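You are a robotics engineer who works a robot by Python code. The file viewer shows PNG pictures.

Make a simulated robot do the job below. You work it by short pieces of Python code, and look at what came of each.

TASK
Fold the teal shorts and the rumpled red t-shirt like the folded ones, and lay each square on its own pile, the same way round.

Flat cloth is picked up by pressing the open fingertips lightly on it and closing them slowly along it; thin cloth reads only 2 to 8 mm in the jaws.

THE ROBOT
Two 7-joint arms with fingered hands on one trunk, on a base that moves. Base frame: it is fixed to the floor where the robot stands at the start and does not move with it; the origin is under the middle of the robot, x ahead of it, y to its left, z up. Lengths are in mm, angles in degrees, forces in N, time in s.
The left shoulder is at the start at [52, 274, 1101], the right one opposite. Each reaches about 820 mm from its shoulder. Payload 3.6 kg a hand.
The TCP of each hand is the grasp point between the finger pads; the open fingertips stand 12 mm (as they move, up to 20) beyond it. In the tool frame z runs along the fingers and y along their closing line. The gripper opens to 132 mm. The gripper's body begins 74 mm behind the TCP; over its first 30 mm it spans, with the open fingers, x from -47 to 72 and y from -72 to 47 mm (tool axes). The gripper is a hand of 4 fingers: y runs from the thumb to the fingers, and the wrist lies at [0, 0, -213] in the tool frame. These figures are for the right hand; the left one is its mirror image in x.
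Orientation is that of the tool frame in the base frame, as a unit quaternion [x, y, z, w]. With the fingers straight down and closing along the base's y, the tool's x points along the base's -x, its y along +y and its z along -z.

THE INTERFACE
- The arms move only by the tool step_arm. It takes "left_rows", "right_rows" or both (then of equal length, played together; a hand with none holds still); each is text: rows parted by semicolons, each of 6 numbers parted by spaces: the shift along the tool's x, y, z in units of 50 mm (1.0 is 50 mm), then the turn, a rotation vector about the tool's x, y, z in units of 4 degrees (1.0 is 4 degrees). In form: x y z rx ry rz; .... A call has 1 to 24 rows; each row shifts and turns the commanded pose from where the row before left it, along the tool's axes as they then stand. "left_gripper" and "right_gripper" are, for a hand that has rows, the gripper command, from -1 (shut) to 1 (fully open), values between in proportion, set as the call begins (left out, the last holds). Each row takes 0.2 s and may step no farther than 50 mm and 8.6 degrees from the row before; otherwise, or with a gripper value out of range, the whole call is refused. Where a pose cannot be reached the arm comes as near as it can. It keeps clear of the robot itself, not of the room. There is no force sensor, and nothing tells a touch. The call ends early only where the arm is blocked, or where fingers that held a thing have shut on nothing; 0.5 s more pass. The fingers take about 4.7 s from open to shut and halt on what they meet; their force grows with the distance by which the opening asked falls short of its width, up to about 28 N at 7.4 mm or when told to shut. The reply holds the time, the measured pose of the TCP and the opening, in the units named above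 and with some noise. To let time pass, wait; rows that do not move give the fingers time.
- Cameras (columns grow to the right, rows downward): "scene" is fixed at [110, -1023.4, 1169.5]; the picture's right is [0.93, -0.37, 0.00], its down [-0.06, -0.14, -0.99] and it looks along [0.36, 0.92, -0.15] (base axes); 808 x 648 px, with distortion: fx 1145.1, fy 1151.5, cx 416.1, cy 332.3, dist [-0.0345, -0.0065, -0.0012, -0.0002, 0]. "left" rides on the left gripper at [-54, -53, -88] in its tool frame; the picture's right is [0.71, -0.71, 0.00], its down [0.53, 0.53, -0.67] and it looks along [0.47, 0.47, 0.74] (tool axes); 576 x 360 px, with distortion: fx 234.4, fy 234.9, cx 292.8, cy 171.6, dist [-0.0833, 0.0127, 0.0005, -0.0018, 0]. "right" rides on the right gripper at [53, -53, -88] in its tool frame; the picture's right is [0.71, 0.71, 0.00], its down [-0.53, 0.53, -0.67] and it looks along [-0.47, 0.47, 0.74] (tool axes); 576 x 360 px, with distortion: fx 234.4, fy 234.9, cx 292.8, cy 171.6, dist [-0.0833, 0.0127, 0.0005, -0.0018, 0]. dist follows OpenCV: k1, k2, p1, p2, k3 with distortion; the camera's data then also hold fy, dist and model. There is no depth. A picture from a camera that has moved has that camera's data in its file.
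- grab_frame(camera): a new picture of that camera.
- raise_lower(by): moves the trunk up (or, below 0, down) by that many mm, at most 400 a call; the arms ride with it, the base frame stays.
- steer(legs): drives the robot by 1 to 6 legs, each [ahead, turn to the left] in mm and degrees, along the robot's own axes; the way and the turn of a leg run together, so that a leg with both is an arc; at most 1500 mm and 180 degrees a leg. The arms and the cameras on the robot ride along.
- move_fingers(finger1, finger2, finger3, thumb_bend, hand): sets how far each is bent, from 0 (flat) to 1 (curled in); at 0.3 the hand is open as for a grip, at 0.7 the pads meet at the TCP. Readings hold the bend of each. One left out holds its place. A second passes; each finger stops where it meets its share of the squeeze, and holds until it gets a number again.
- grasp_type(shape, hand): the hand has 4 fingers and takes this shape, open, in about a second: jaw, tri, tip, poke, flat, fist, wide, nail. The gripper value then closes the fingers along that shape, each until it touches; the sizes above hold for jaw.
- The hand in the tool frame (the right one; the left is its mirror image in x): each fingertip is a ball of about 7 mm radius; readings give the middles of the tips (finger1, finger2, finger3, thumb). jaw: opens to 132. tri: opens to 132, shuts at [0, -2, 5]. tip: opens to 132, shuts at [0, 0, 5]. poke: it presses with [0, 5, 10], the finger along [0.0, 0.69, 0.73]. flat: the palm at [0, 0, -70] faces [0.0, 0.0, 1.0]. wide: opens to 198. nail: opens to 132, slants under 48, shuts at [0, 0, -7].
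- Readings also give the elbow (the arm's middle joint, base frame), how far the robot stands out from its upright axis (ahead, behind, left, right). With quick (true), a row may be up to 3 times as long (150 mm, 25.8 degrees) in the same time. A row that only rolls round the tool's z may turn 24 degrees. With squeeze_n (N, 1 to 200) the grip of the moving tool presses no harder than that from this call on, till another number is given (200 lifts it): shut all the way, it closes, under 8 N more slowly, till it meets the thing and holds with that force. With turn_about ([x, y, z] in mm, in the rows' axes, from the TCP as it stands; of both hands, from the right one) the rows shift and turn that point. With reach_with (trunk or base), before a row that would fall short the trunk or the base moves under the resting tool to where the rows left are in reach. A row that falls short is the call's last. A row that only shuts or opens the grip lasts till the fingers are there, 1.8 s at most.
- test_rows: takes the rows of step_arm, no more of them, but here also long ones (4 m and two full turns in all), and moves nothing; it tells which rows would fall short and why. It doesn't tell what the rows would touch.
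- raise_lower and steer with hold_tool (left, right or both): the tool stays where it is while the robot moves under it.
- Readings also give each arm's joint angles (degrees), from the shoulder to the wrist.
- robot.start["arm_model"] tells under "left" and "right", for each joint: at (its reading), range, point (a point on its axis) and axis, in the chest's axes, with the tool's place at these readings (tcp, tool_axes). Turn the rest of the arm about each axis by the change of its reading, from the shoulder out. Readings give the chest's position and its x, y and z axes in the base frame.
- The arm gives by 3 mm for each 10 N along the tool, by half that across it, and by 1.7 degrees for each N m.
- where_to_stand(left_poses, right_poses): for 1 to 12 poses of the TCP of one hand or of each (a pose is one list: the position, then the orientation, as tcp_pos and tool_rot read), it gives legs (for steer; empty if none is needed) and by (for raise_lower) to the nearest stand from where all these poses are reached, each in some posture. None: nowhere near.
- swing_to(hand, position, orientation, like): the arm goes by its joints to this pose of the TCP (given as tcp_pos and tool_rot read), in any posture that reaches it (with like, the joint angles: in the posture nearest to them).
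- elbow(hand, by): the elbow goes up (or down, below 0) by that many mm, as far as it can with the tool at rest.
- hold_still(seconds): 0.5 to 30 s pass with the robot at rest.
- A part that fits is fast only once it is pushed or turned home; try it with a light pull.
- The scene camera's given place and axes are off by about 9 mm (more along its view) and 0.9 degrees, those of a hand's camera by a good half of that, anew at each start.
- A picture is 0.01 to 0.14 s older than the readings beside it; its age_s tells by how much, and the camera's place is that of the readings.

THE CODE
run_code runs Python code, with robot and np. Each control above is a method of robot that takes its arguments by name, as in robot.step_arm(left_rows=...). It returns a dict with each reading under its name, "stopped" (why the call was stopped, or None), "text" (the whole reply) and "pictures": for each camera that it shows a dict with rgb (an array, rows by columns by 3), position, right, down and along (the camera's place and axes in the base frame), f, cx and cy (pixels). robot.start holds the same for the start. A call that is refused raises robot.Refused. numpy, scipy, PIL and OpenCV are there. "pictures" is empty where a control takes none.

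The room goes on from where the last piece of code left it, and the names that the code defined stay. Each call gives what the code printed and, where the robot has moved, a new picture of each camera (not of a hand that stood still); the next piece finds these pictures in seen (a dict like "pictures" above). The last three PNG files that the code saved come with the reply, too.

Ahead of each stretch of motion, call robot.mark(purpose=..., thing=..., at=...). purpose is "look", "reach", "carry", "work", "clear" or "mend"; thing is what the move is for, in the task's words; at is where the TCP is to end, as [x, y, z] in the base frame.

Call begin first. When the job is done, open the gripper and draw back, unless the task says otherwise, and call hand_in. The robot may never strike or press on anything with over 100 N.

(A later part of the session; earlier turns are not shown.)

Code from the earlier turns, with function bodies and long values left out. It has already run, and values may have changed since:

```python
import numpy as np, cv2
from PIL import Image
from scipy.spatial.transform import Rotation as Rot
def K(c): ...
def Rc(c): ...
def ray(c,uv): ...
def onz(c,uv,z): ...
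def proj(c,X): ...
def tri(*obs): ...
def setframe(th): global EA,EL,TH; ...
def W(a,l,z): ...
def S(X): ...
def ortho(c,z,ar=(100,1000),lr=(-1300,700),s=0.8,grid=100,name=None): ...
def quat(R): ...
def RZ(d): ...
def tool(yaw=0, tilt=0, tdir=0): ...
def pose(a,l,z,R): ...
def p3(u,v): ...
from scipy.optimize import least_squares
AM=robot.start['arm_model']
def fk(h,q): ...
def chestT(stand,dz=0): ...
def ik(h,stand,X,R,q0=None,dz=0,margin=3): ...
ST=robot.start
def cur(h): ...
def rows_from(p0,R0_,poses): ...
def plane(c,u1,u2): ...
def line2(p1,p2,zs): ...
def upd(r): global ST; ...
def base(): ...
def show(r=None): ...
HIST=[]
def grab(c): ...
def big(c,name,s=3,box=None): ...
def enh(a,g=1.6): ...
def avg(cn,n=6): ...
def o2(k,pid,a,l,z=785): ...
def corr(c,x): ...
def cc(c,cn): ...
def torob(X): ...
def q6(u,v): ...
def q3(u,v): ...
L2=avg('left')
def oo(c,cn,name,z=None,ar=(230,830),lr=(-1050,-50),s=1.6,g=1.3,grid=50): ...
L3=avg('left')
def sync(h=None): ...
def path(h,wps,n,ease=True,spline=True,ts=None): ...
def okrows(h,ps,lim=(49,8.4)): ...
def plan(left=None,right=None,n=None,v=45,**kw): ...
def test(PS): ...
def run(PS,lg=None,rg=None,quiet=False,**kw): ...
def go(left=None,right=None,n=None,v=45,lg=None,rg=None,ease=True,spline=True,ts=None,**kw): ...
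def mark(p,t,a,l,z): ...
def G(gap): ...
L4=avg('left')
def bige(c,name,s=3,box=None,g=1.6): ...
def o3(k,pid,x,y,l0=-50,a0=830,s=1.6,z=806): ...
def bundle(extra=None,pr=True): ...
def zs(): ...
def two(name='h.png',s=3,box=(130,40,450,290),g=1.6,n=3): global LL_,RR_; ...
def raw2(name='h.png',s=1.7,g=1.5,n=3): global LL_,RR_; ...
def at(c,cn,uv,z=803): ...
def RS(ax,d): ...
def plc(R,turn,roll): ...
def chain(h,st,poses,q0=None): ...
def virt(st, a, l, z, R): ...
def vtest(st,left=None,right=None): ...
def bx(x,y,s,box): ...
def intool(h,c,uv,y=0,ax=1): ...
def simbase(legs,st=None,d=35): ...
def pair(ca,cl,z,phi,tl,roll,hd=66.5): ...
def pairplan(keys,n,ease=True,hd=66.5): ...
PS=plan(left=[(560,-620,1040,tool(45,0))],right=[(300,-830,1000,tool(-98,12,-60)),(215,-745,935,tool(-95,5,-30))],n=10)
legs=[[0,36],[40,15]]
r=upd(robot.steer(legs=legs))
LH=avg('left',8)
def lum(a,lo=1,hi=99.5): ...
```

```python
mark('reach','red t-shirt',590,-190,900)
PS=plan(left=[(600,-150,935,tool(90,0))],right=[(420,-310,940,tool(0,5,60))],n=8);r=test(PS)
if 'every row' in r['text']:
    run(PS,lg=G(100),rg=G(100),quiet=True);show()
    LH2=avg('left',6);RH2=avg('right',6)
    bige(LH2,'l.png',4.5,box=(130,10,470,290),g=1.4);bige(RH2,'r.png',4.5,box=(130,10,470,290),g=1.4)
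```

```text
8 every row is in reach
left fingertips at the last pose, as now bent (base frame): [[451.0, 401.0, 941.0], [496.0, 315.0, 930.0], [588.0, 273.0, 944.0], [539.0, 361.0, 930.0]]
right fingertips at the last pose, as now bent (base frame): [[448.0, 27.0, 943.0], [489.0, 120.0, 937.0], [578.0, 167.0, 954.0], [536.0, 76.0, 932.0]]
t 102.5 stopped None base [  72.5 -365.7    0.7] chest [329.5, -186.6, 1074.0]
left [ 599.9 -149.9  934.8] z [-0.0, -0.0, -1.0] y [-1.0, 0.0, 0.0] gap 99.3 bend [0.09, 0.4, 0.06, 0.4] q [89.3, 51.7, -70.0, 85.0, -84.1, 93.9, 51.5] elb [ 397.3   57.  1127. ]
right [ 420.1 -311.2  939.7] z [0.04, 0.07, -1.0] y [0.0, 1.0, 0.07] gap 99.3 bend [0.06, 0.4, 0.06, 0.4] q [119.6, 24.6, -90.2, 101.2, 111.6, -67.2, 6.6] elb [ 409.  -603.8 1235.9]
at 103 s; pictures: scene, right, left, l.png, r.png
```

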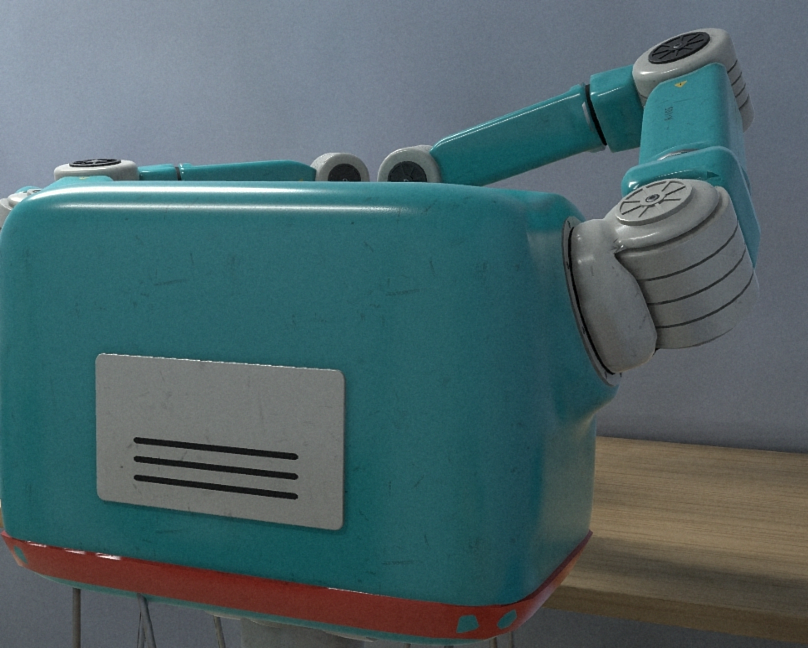

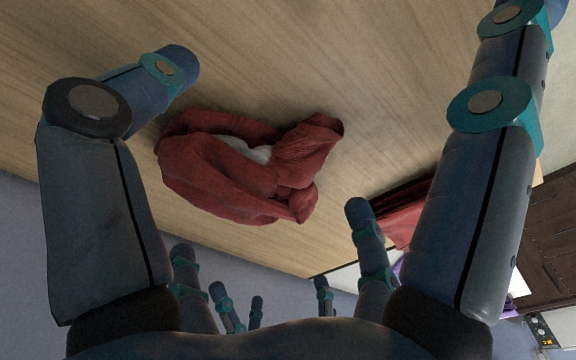

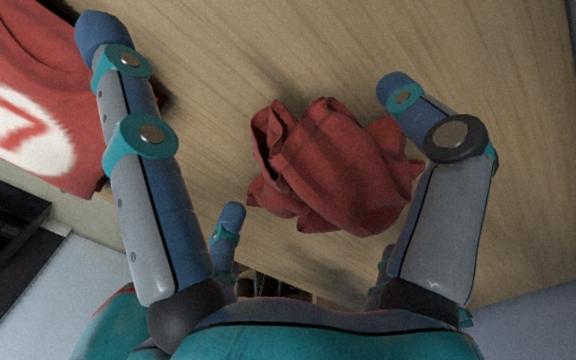

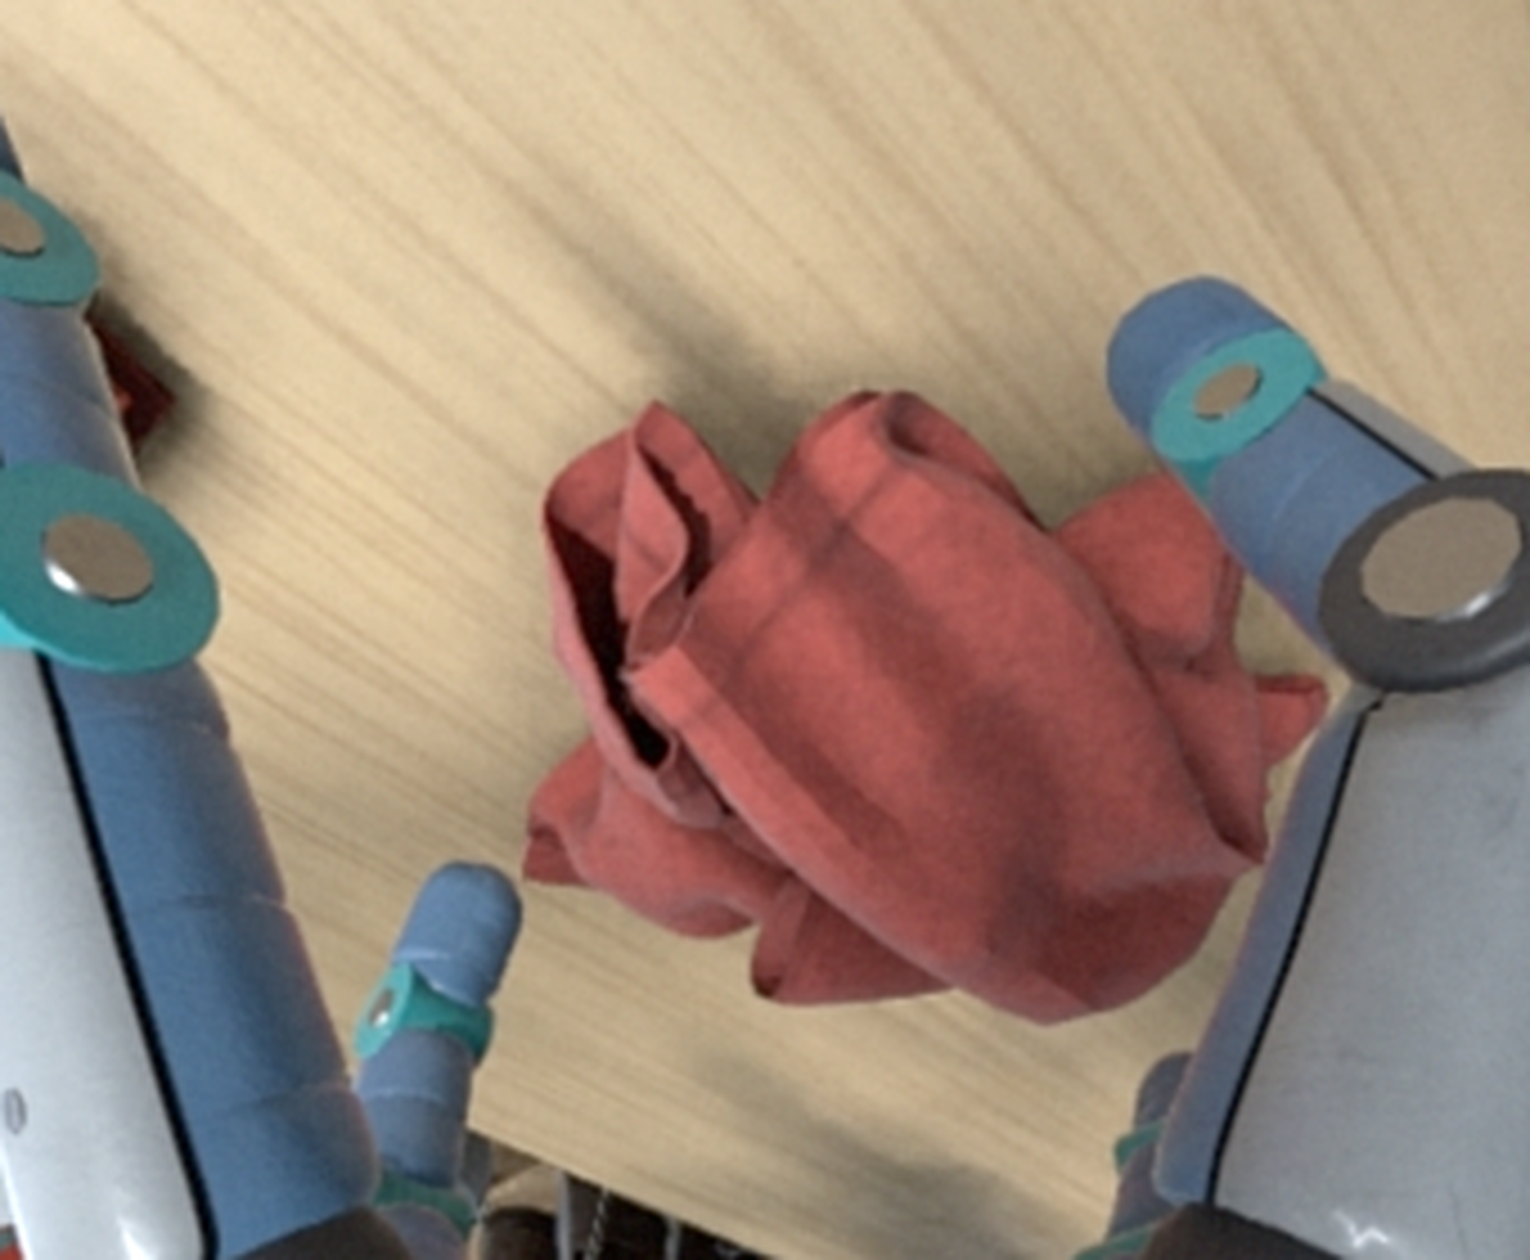

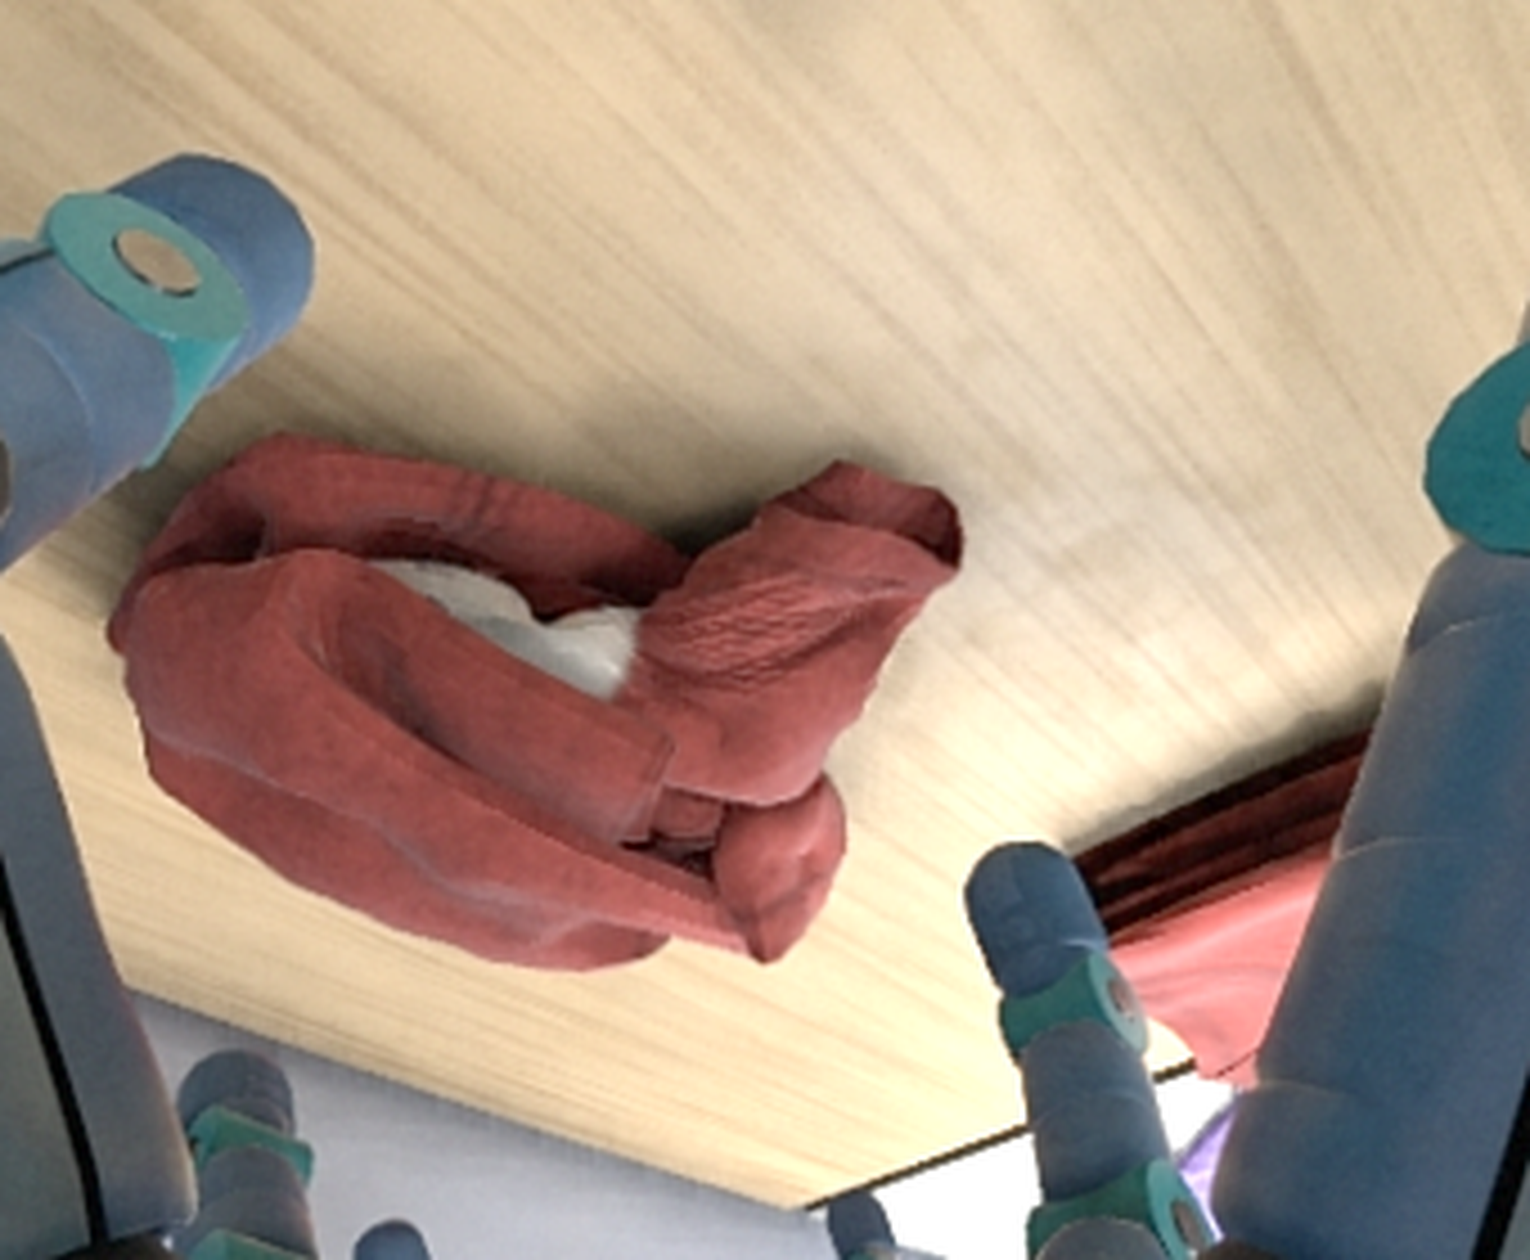

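```python
bige(L4,'a.png',6,box=(430,20,576,260),g=2.0)
ls=[c for cn,c in HIST if cn=='left']
for i,c in enumerate(ls): print(i,S(c['position']).round(),S(c['along']*100).round(),end=' | ')
bige(ls[8],'b.png',7,box=(320,85,520,235),g=1.7)
bige(ls[5],'c.png',7,box=(430,100,576,300),g=2)
```

```text
0 [ 172. -773. 1190.] [ 50.  44. -75.] | 1 [ 172. -773. 1190.] [ 50.  44. -75.] | 2 [ 554. -457. 1190.] [-18.  64. -75.] | 3 [ 613. -331. 1190.] [-35.  56. -75.] | 4 [ 628. -475.  969.] [ 53.  40. -74.] | 5 [ 665. -482.  904.] [ 53.  40. -75.] | 6 [ 665. -483.  904.] [ 54.  40. -74.] | 7 [ 501. -487. 1049.] [ 52.  45. -73.] | 8 [ 316. -495.  901.] [ 64.  47. -61.] | 9 [ 316. -495.  901.] [ 64.  47. -61.] | 10 [ 416. -494.  960.] [ 47.  47. -75.] | 11 [ 297. -497.  917.] [ 42.  47. -77.] | 12 [ 522. -544. 1046.] [-19.  66. -72.] | 13 [ 613. -610.  930.] [-70.  47. -54.] | 14 [ 593. -610.  880.] [-70.  47. -54.] | 15 [ 593. -611.  879.] [-70.  47. -54.] | 16 [ 593. -610.  949.] [-70.  47. -54.] | 17 [ 612. -455. 1112.] [-76. -23. -61.] | 18 [ 399. -693. 1112.] [-74.  27. -61.] | 19 [ 497. -739. 1094.] [ 13. -77. -63.] | 20 [ 362. -736.  947.] [ -0. -77. -64.] | 21 [ 335. -733.  932.] [ -1. -77. -64.] | 22 [ 440. -682. 1095.] [-44. -64. -64.] | 23 [ 635. -620. 1127.] [-67.   0. -74.] | 24 [ 686.  -83. 1127.] [-42. -52. -74.] | 25 [ 686.  -83. 1127.] [-42. -52. -74.] | 26 [ 653.  -96. 1021.] [-47. -47. -74.] |
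at 103 s; pictures: a.png, b.png, c.png
```

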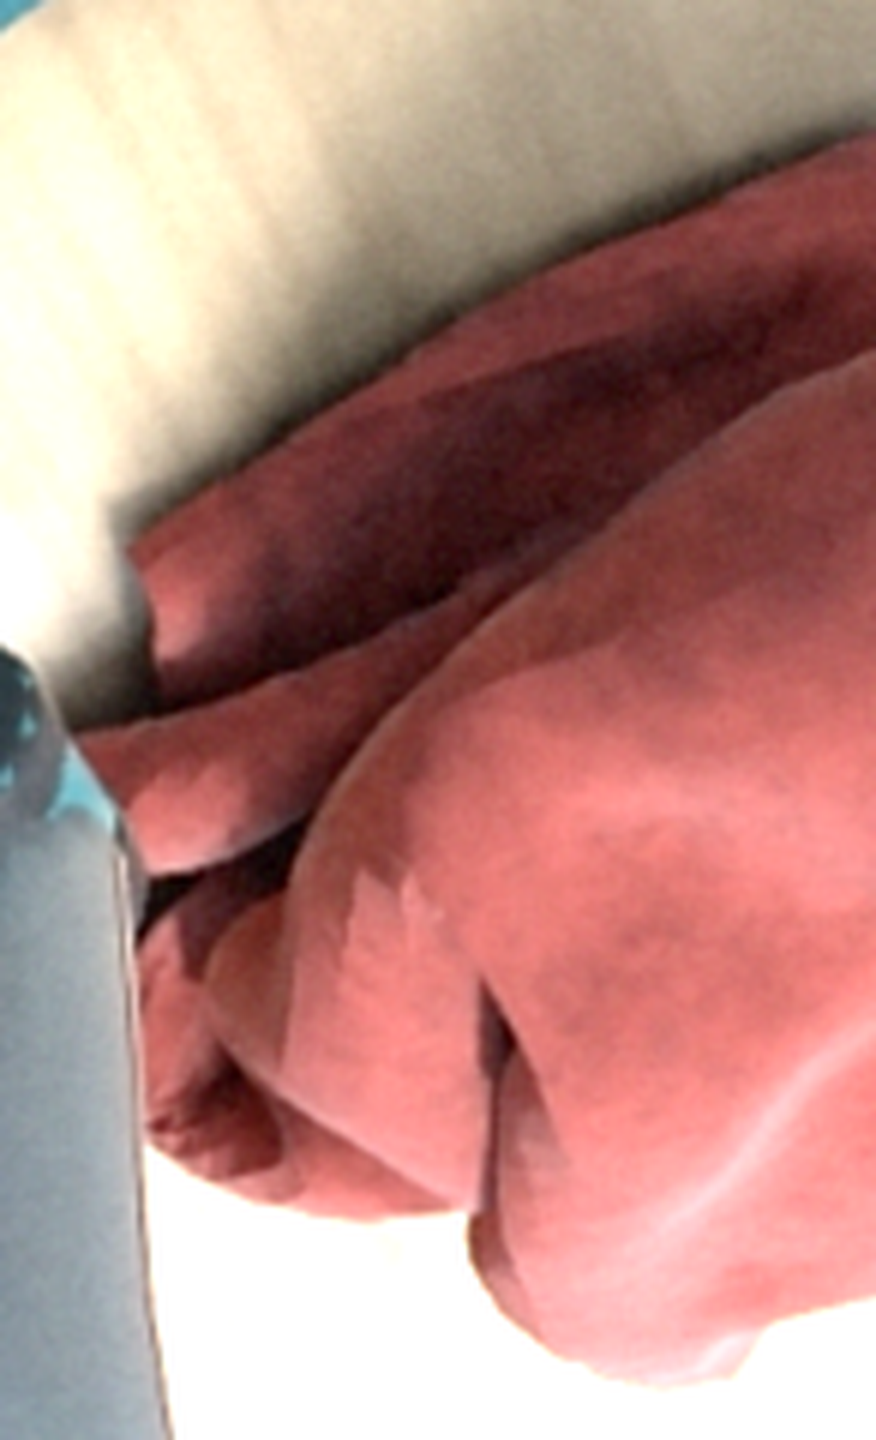

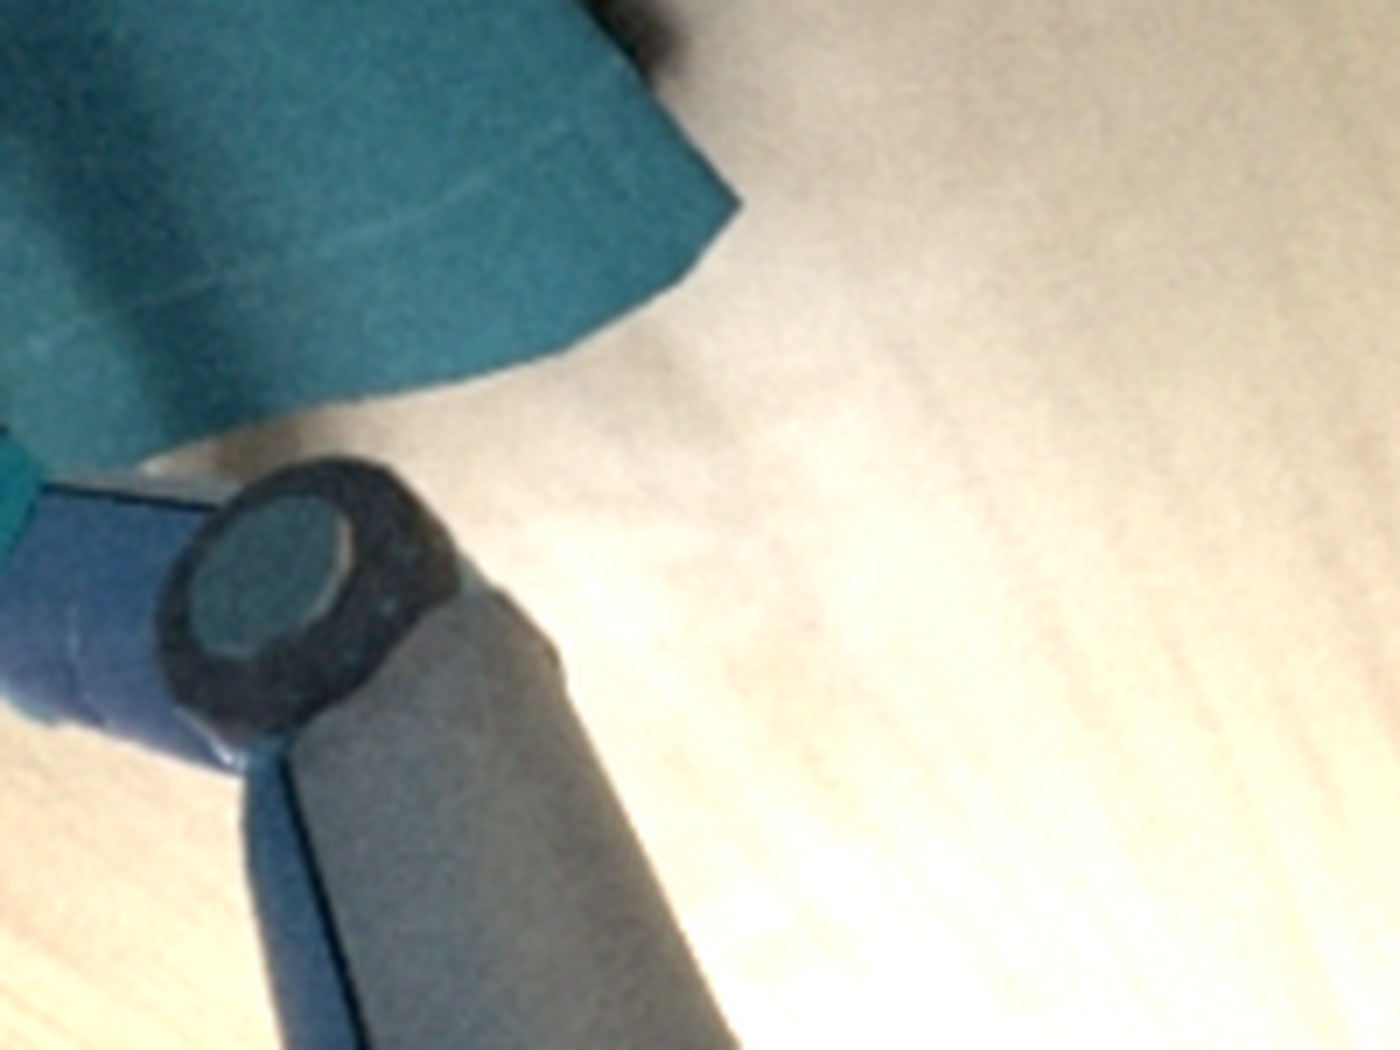

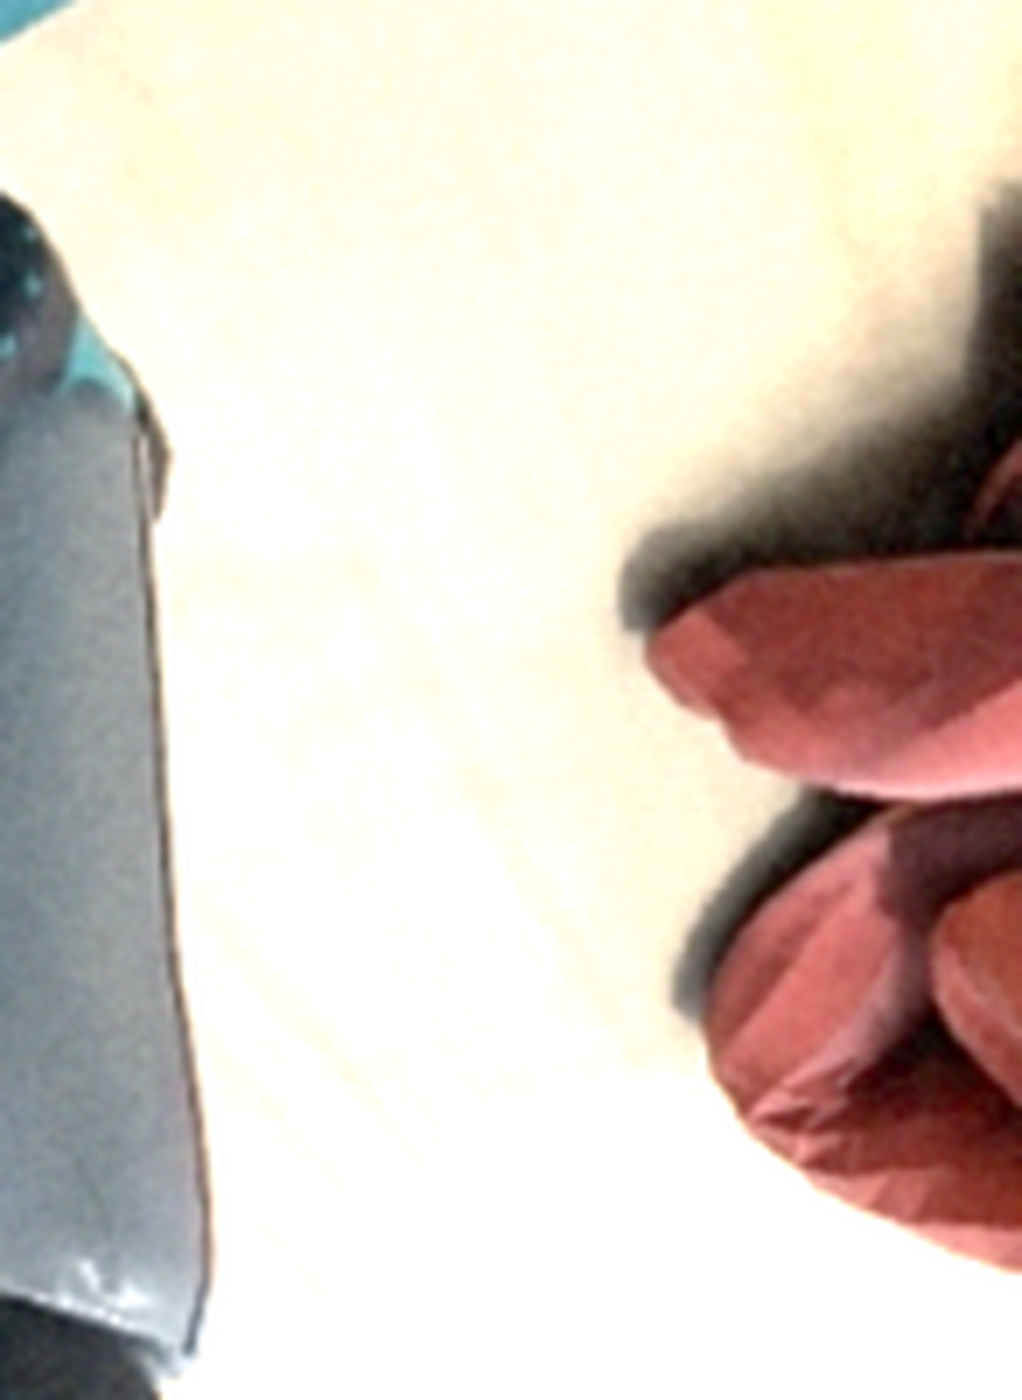

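```python
def T2(a,b,A=None,B=None,s=4.5,box=(130,10)):
    X,e=tri((cc(A or LH2,'l'),bx(*a,s,box)),(cc(B or RH2,'r'),bx(*b,s,box)));return S(X).round(),e
for nm,a,b in [('cuff1',(525,878),(900,545)),('cuff2',(528,822),(960,560)),('ring tip',(548,500),(765,962)),('hem corner',(770,995),(665,745)),('ridge',(1045,1022),(320,550)),('far hem',(890,395),(660,945))]: print(nm,T2(a,b))
a=oo(LH2,'l',None,z=830,ar=(380,700),lr=(-400,-80),s=2.6,g=1.4);b=oo(RH2,'r',None,z=830,ar=(380,700),lr=(-400,-80),s=2.6,g=1.4)
Image.fromarray(np.hstack([a,b])).save('o.png')
a=oo(L3,'l',None,z=830,ar=(380,700),lr=(-400,-80),s=2.6,g=1.5);b=oo(L2,'l',None,z=830,ar=(380,700),lr=(-400,-80),s=2.6,g=1.5)
Image.fromarray(np.hstack([a,b])).save('o2.png')
```

```text
cuff1 (array([ 439., -226.,  820.]), [7.2, 7.2])
cuff2 (array([ 441., -213.,  809.]), [1.9, 1.9])
ring tip (array([ 558., -147.,  845.]), [8.5, 8.5])
hem corner (array([ 491., -263.,  869.]), [2.0, 2.0])
ridge (array([ 519., -339.,  852.]), [10.0, 10.0])
far hem (array([ 603., -172.,  828.]), [7.6, 7.6])
at 103 s; pictures: o.png, o2.png
```

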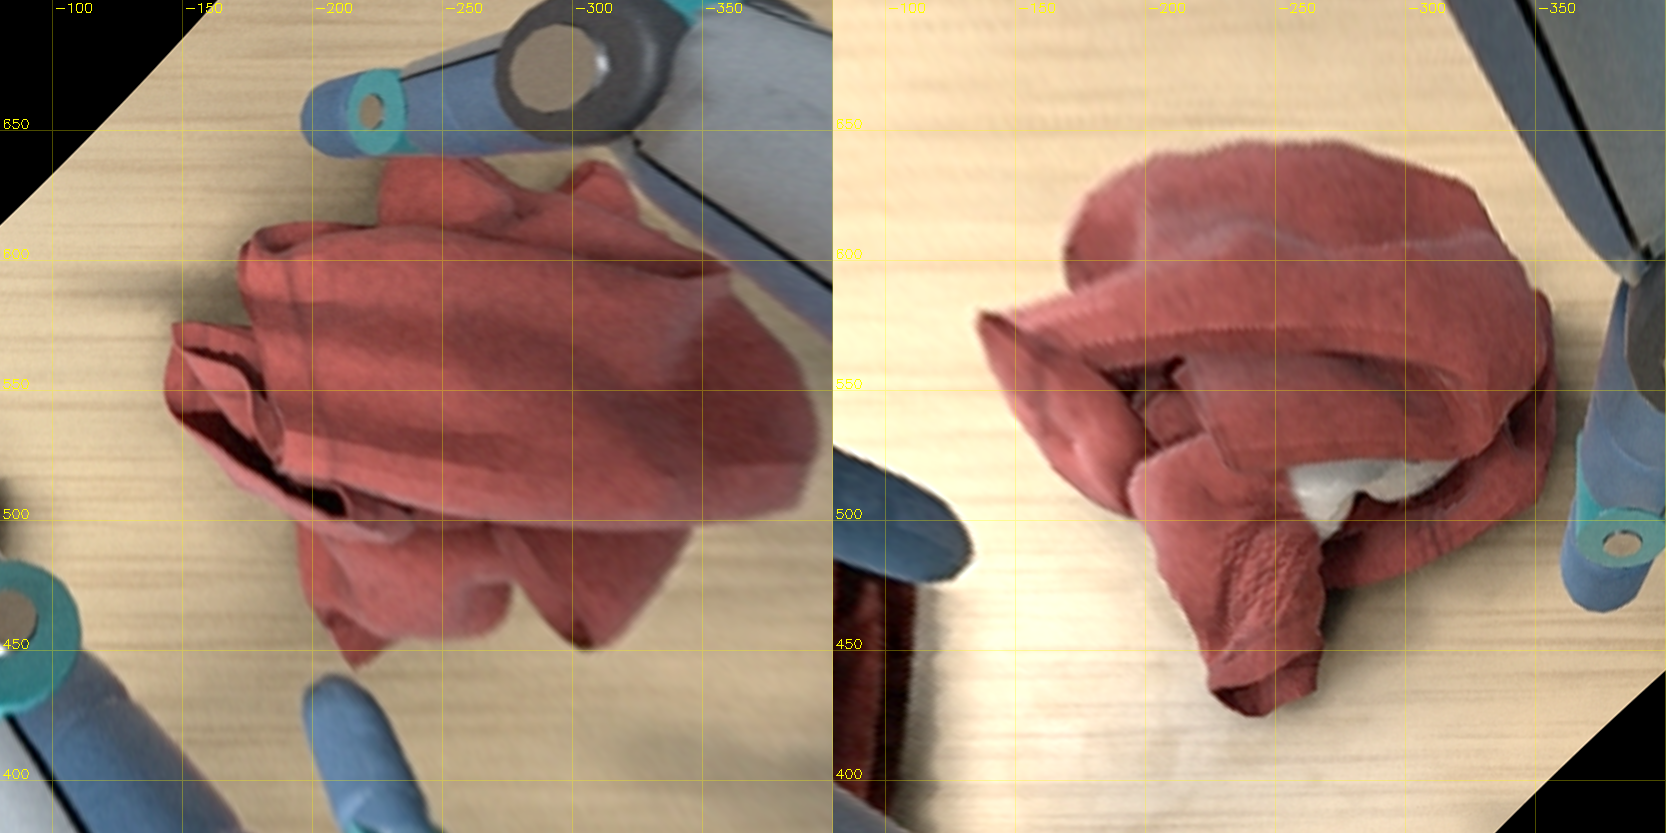

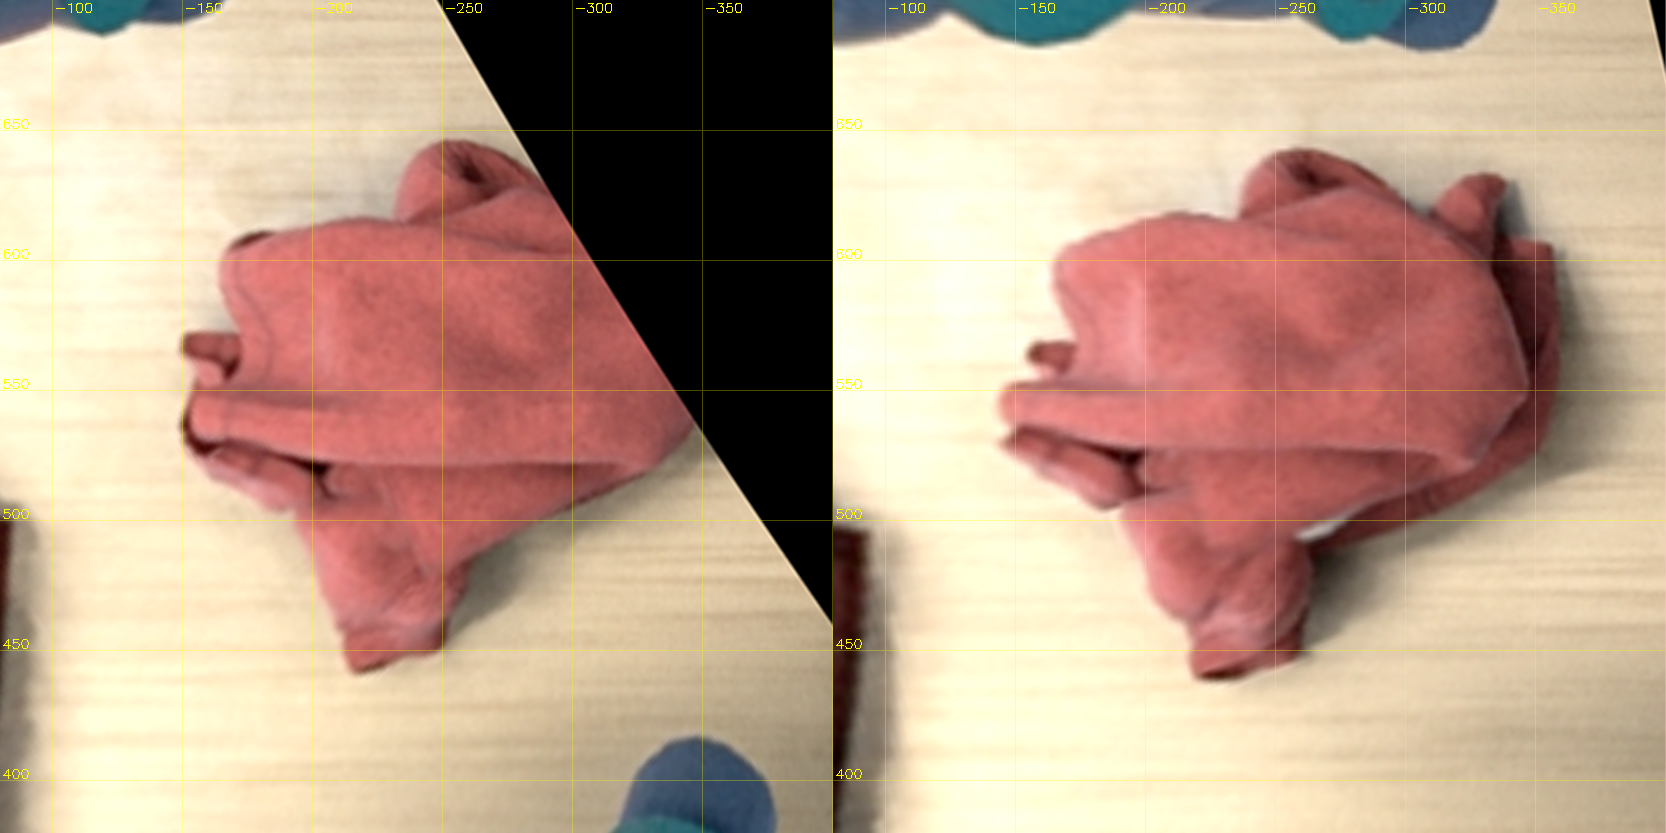

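```python
mark('reach','red t-shirt',480,-216,816)
GL=tool(180,35,0)
upd(robot.move_fingers(finger1=1.0,finger2=0.54,thumb_bend=0.54,finger3=0.0,hand='left'))
PS=plan(left=[(520,-175,925,tool(140,18,0)),(468,-214,868,GL)],right=[(440,-520,1000,tool(-10,20,70))],n=12);r=test(PS)
if 'every row' in r['text']:
    run(PS);raw2()
    a=oo(LL_,'l',None,z=825,ar=(380,700),lr=(-400,-80),s=2.6,g=1.4);b=oo(RR_,'r',None,z=825,ar=(380,700),lr=(-400,-80),s=2.6,g=1.4)
    Image.fromarray(np.hstack([a,b])).save('o.png')
```

```text
15 every row is in reach
left fingertips at the last pose, as now bent (base frame): [[455.0, 176.0, 833.0], [502.0, 177.0, 863.0], [525.0, 252.0, 933.0], [453.0, 223.0, 864.0]]
right fingertips at the last pose, as now bent (base frame): [[606.0, -90.0, 1001.0], [647.0, 12.0, 1014.0], [759.0, 23.0, 1015.0], [713.0, -72.0, 976.0]]
t 108.0 stopped None base [  72.4 -365.8    0.8] chest [329.2, -186.9, 1074.1]
left [ 468.  -213.7  868.7] z [0.57, -0.0, -0.82] y [-0.0, -1.0, 0.0] gap 42.7 bend [1.0, 0.54, 0.02, 0.54] q [52.3, 38.7, -50.0, 139.8, -144.5, 114.3, 171.7] elb [355.8  54.3 933.8]
right [ 440.3 -520.3  999.3] z [0.12, 0.32, -0.94] y [0.15, 0.93, 0.33] gap 99.3 bend [0.06, 0.4, 0.06, 0.4] q [113.1, 75.4, -88.1, 129.8, 112.9, -61.3, -4.7] elb [ 313.7 -857.  1235.2]
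left cmd [ 468. -214.  868.] tips [[17.0, -0.2, -39.8], [0.1, 34.2, 5.1], [98.0, 0.2, -10.9], [-0.2, -32.8, 5.1]]
right cmd [ 440. -520. 1000.] tips [[94.8, 0.1, -8.6], [-0.2, 55.8, 5.0], [-95.7, 0.2, -9.5], [0.4, -57.2, 5.2]]
at 108 s; pictures: scene, right, left, h.png, o.png
```

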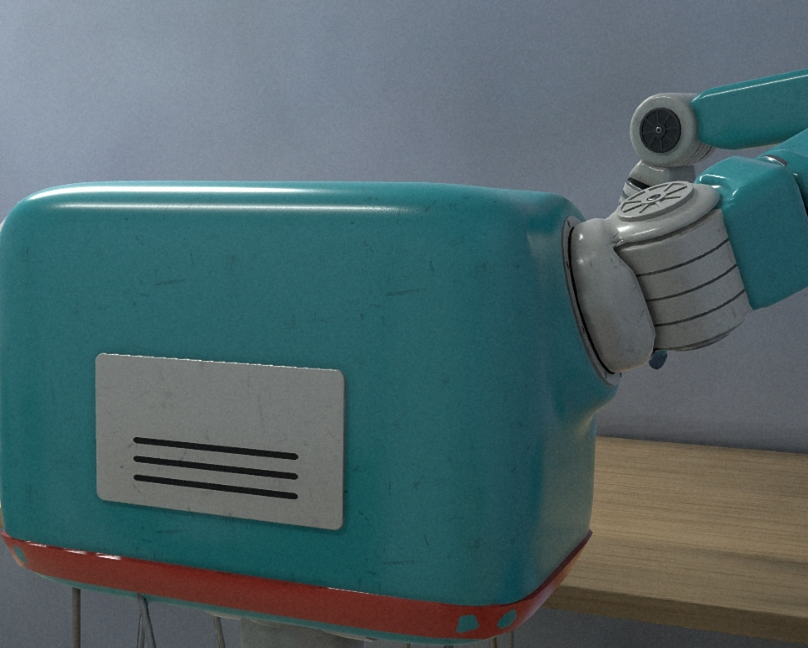

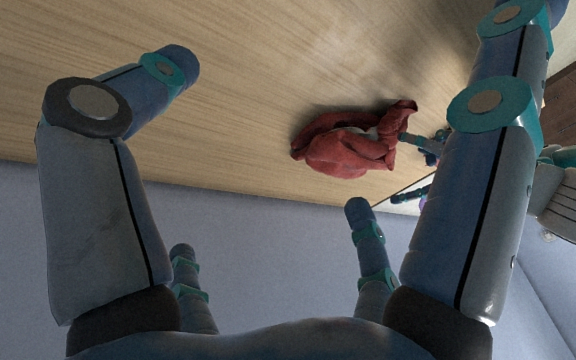

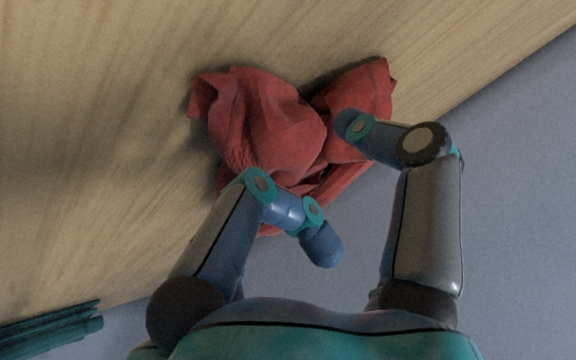

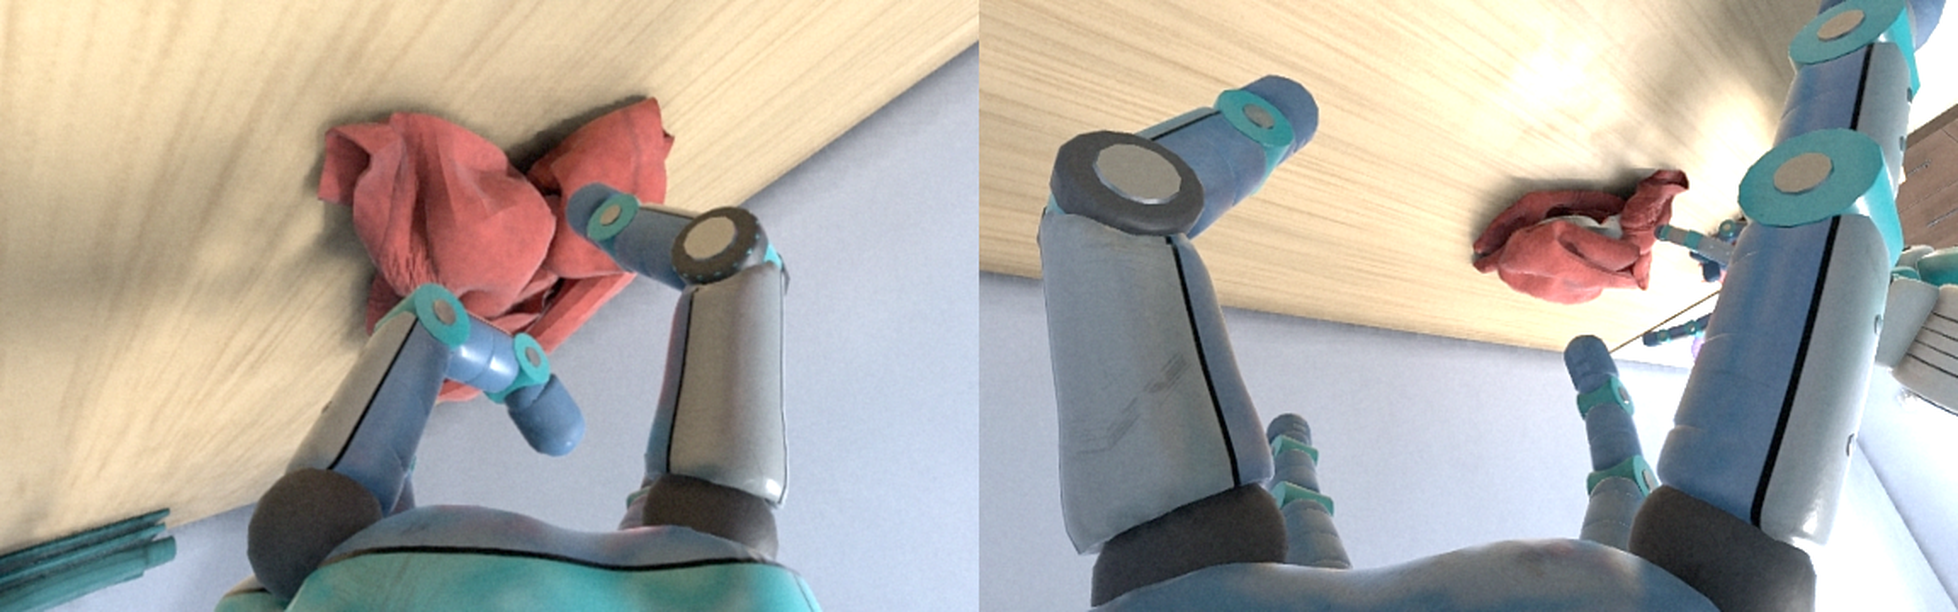

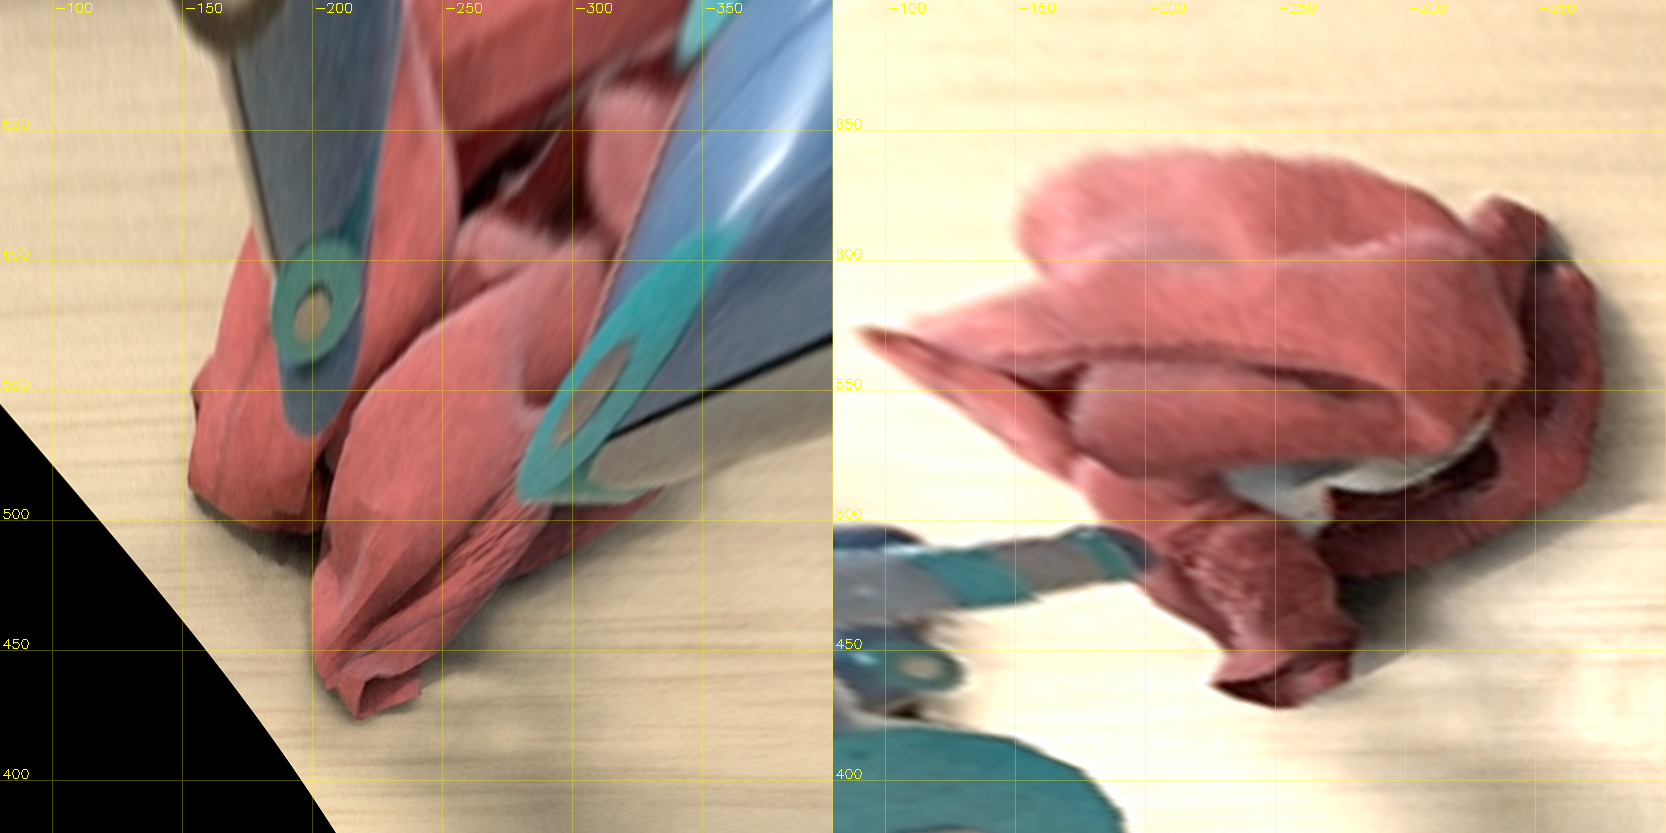

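```python
def swivels(h,w,st=None):
    st=st or base();out=[]
    rng=np.random.default_rng(0);rg=np.array(AM[h]['range'])
    q0=np.array(ST[h+'_joint angles'],float)
    for q1 in (50,70,90,110,125):
        Rc_,tc=chestT(st);Xc=Rc_.T@(W(*w[:3])-tc);Rl=Rc_.T@w[3]
        def f(q):
            p,Rq,_=fk(h,q);return np.r_[p-Xc,np.degrees(Rot.from_matrix(Rq@Rl.T).as_rotvec())*3,q[0]-q1]
        r=least_squares(f,q0);q0=r.x
        print('  ',round(np.linalg.norm(r.fun)),r.x.round(),S(Rc_@fk(h,r.x)[2][3]+tc).round())
for yaw,tl,td in [(180,35,0),(165,30,0),(170,25,10)]:
    print(yaw,tl);swivels('left',(480,-216,816,tool(yaw,tl,td)))
```

```text
180 35
   0 [  50.   40.  -59.  135. -152.  105.  173.] [345.  65. 922.]
   0 [  70.   47.  -79.  135. -143.   93.  191.] [ 386.   71. 1019.]
   0 [  90.   47. -100.  135. -139.   81.  207.] [ 409.   44. 1108.]
   0 [ 110.   40. -120.  135. -138.   67.  223.] [ 414.  -17. 1193.]
   0 [ 125.   28. -136.  134. -142.   53.  242.] [ 398.  -97. 1251.]
165 30
   0 [  50.   39.  -55.  132. -146.  106.  156.] [347.  61. 921.]
   0 [  70.   48.  -76.  133. -136.   92.  173.] [ 386.   72. 1022.]
   0 [  90.   49.  -97.  133. -132.   78.  187.] [ 406.   49. 1111.]
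   0 [ 110.   43. -118.  133. -131.   62.  202.] [ 409.   -6. 1196.]
   0 [ 125.   32. -134.  132. -135.   47.  218.] [ 395.  -81. 1255.]
170 25
   0 [  50.   34.  -51.  128. -143.  113.  157.] [353.  38. 910.]
   0 [  70.   45.  -73.  128. -129.   97.  174.] [ 393.   58. 1016.]
   0 [  90.   47.  -94.  129. -123.   80.  186.] [ 411.   39. 1110.]
   0 [ 110.   42. -115.  128. -119.   63.  198.] [ 411.  -12. 1197.]
   0 [ 125.   32. -131.  128. -119.   46.  209.] [ 395.  -81. 1256.]
at 108 s; pictures: none, as the robot has not moved
```

```python
GL=tool(105,30,10)
mark('mend','red t-shirt',478,-216,890)
PS=plan(left=[(472,-214,895,GL)],n=9);r=test(PS)
run(PS,lg=G(60),quiet=True);show()
upd(robot.elbow(hand='left',by=170));show()
upd(robot.move_fingers(finger1=0.53,finger3=0.53,finger2=1.0,thumb_bend=0.0,hand='left'));zs();print(ST['left_fingertips'])
```

```text
12 every row is in reach
left fingertips at the last pose, as now bent (base frame): [[482.0, 177.0, 930.0], [466.0, 177.0, 873.0], [561.0, 150.0, 909.0], [492.0, 229.0, 907.0]]
t 110.8 stopped None base [  72.5 -365.7    0.8] chest [329.1, -186.9, 1074.8]
left [ 472.6 -214.   895.5] z [0.49, 0.09, -0.87] y [-0.84, -0.24, -0.5] gap 59.5 bend [0.05, 0.52, 0.06, 0.52] q [80.7, 48.3, -69.7, 135.4, -120.0, 101.5, 114.4] elb [ 400.4   54.7 1080. ]
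right [ 440.4 -520.2  999.6] z [0.12, 0.32, -0.94] y [0.16, 0.93, 0.33] gap 99.3 bend [0.06, 0.4, 0.06, 0.4] q [113.1, 75.4, -88.2, 129.8, 112.9, -61.3, -4.7] elb [ 313.7 -857.  1235.2]
t 112.3 stopped None base [  72.5 -365.7    0.8] chest [329.3, -187.1, 1074.0]
left [ 472.3 -213.9  895.3] z [0.49, 0.09, -0.87] y [-0.83, -0.24, -0.5] gap 59.5 bend [0.05, 0.52, 0.06, 0.52] q [119.0, 48.6, -110.0, 135.5, -112.2, 68.1, 130.7] elb [ 380.7    3.9 1248. ]
right [ 440.2 -520.5  999.5] z [0.12, 0.32, -0.94] y [0.16, 0.93, 0.33] gap 99.3 bend [0.06, 0.4, 0.06, 0.4] q [113.8, 75.4, -88.9, 129.7, 113.3, -61.0, -4.9] elb [ 313.1 -856.  1236.1]
left cmd [ 472. -214.  895.] meas [ 472.4 -213.6  895. ] tipz [  9.1 -12.    9.6  -5.2] tipy [ -4.8 -87.9] ballbottom [877.7 900.8 881.9 936.2] gap 88.9
right cmd [ 440. -520. 1000.] meas [ 440.5 -520.3  999.7] tipz [-8.6  5.  -9.5  5.2] tipy [ 55.8 -57.2] ballbottom [ 995.3 1006.6 1007.2  968.7] gap 99.3
[[-53.1, 0.0, 9.1], [0.0, -4.8, -12.0], [49.4, -0.1, 9.6], [0.3, -87.9, -5.2]]
at 113 s; pictures: scene, left
```

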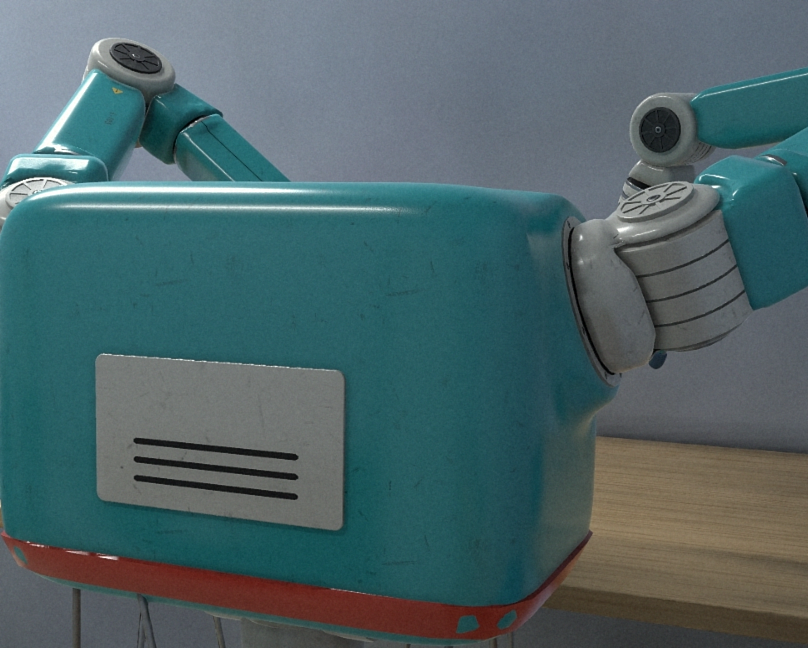

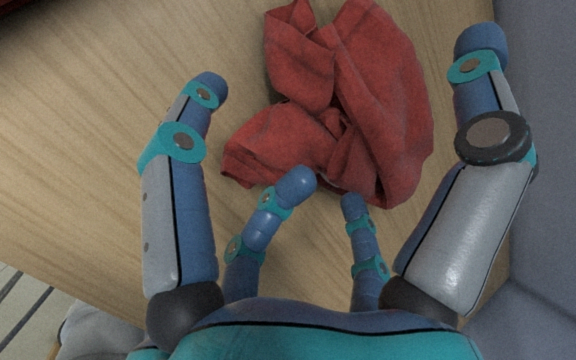

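```python
LH3=avg('left',5);bige(LH3,'l.png',5.5,box=(190,0,460,230),g=1.4)
oo(LH3,'l','o.png',z=828,ar=(380,700),lr=(-400,-80),s=3,g=1.4)
```

```text
at 113 s; pictures: l.png, o.png
```

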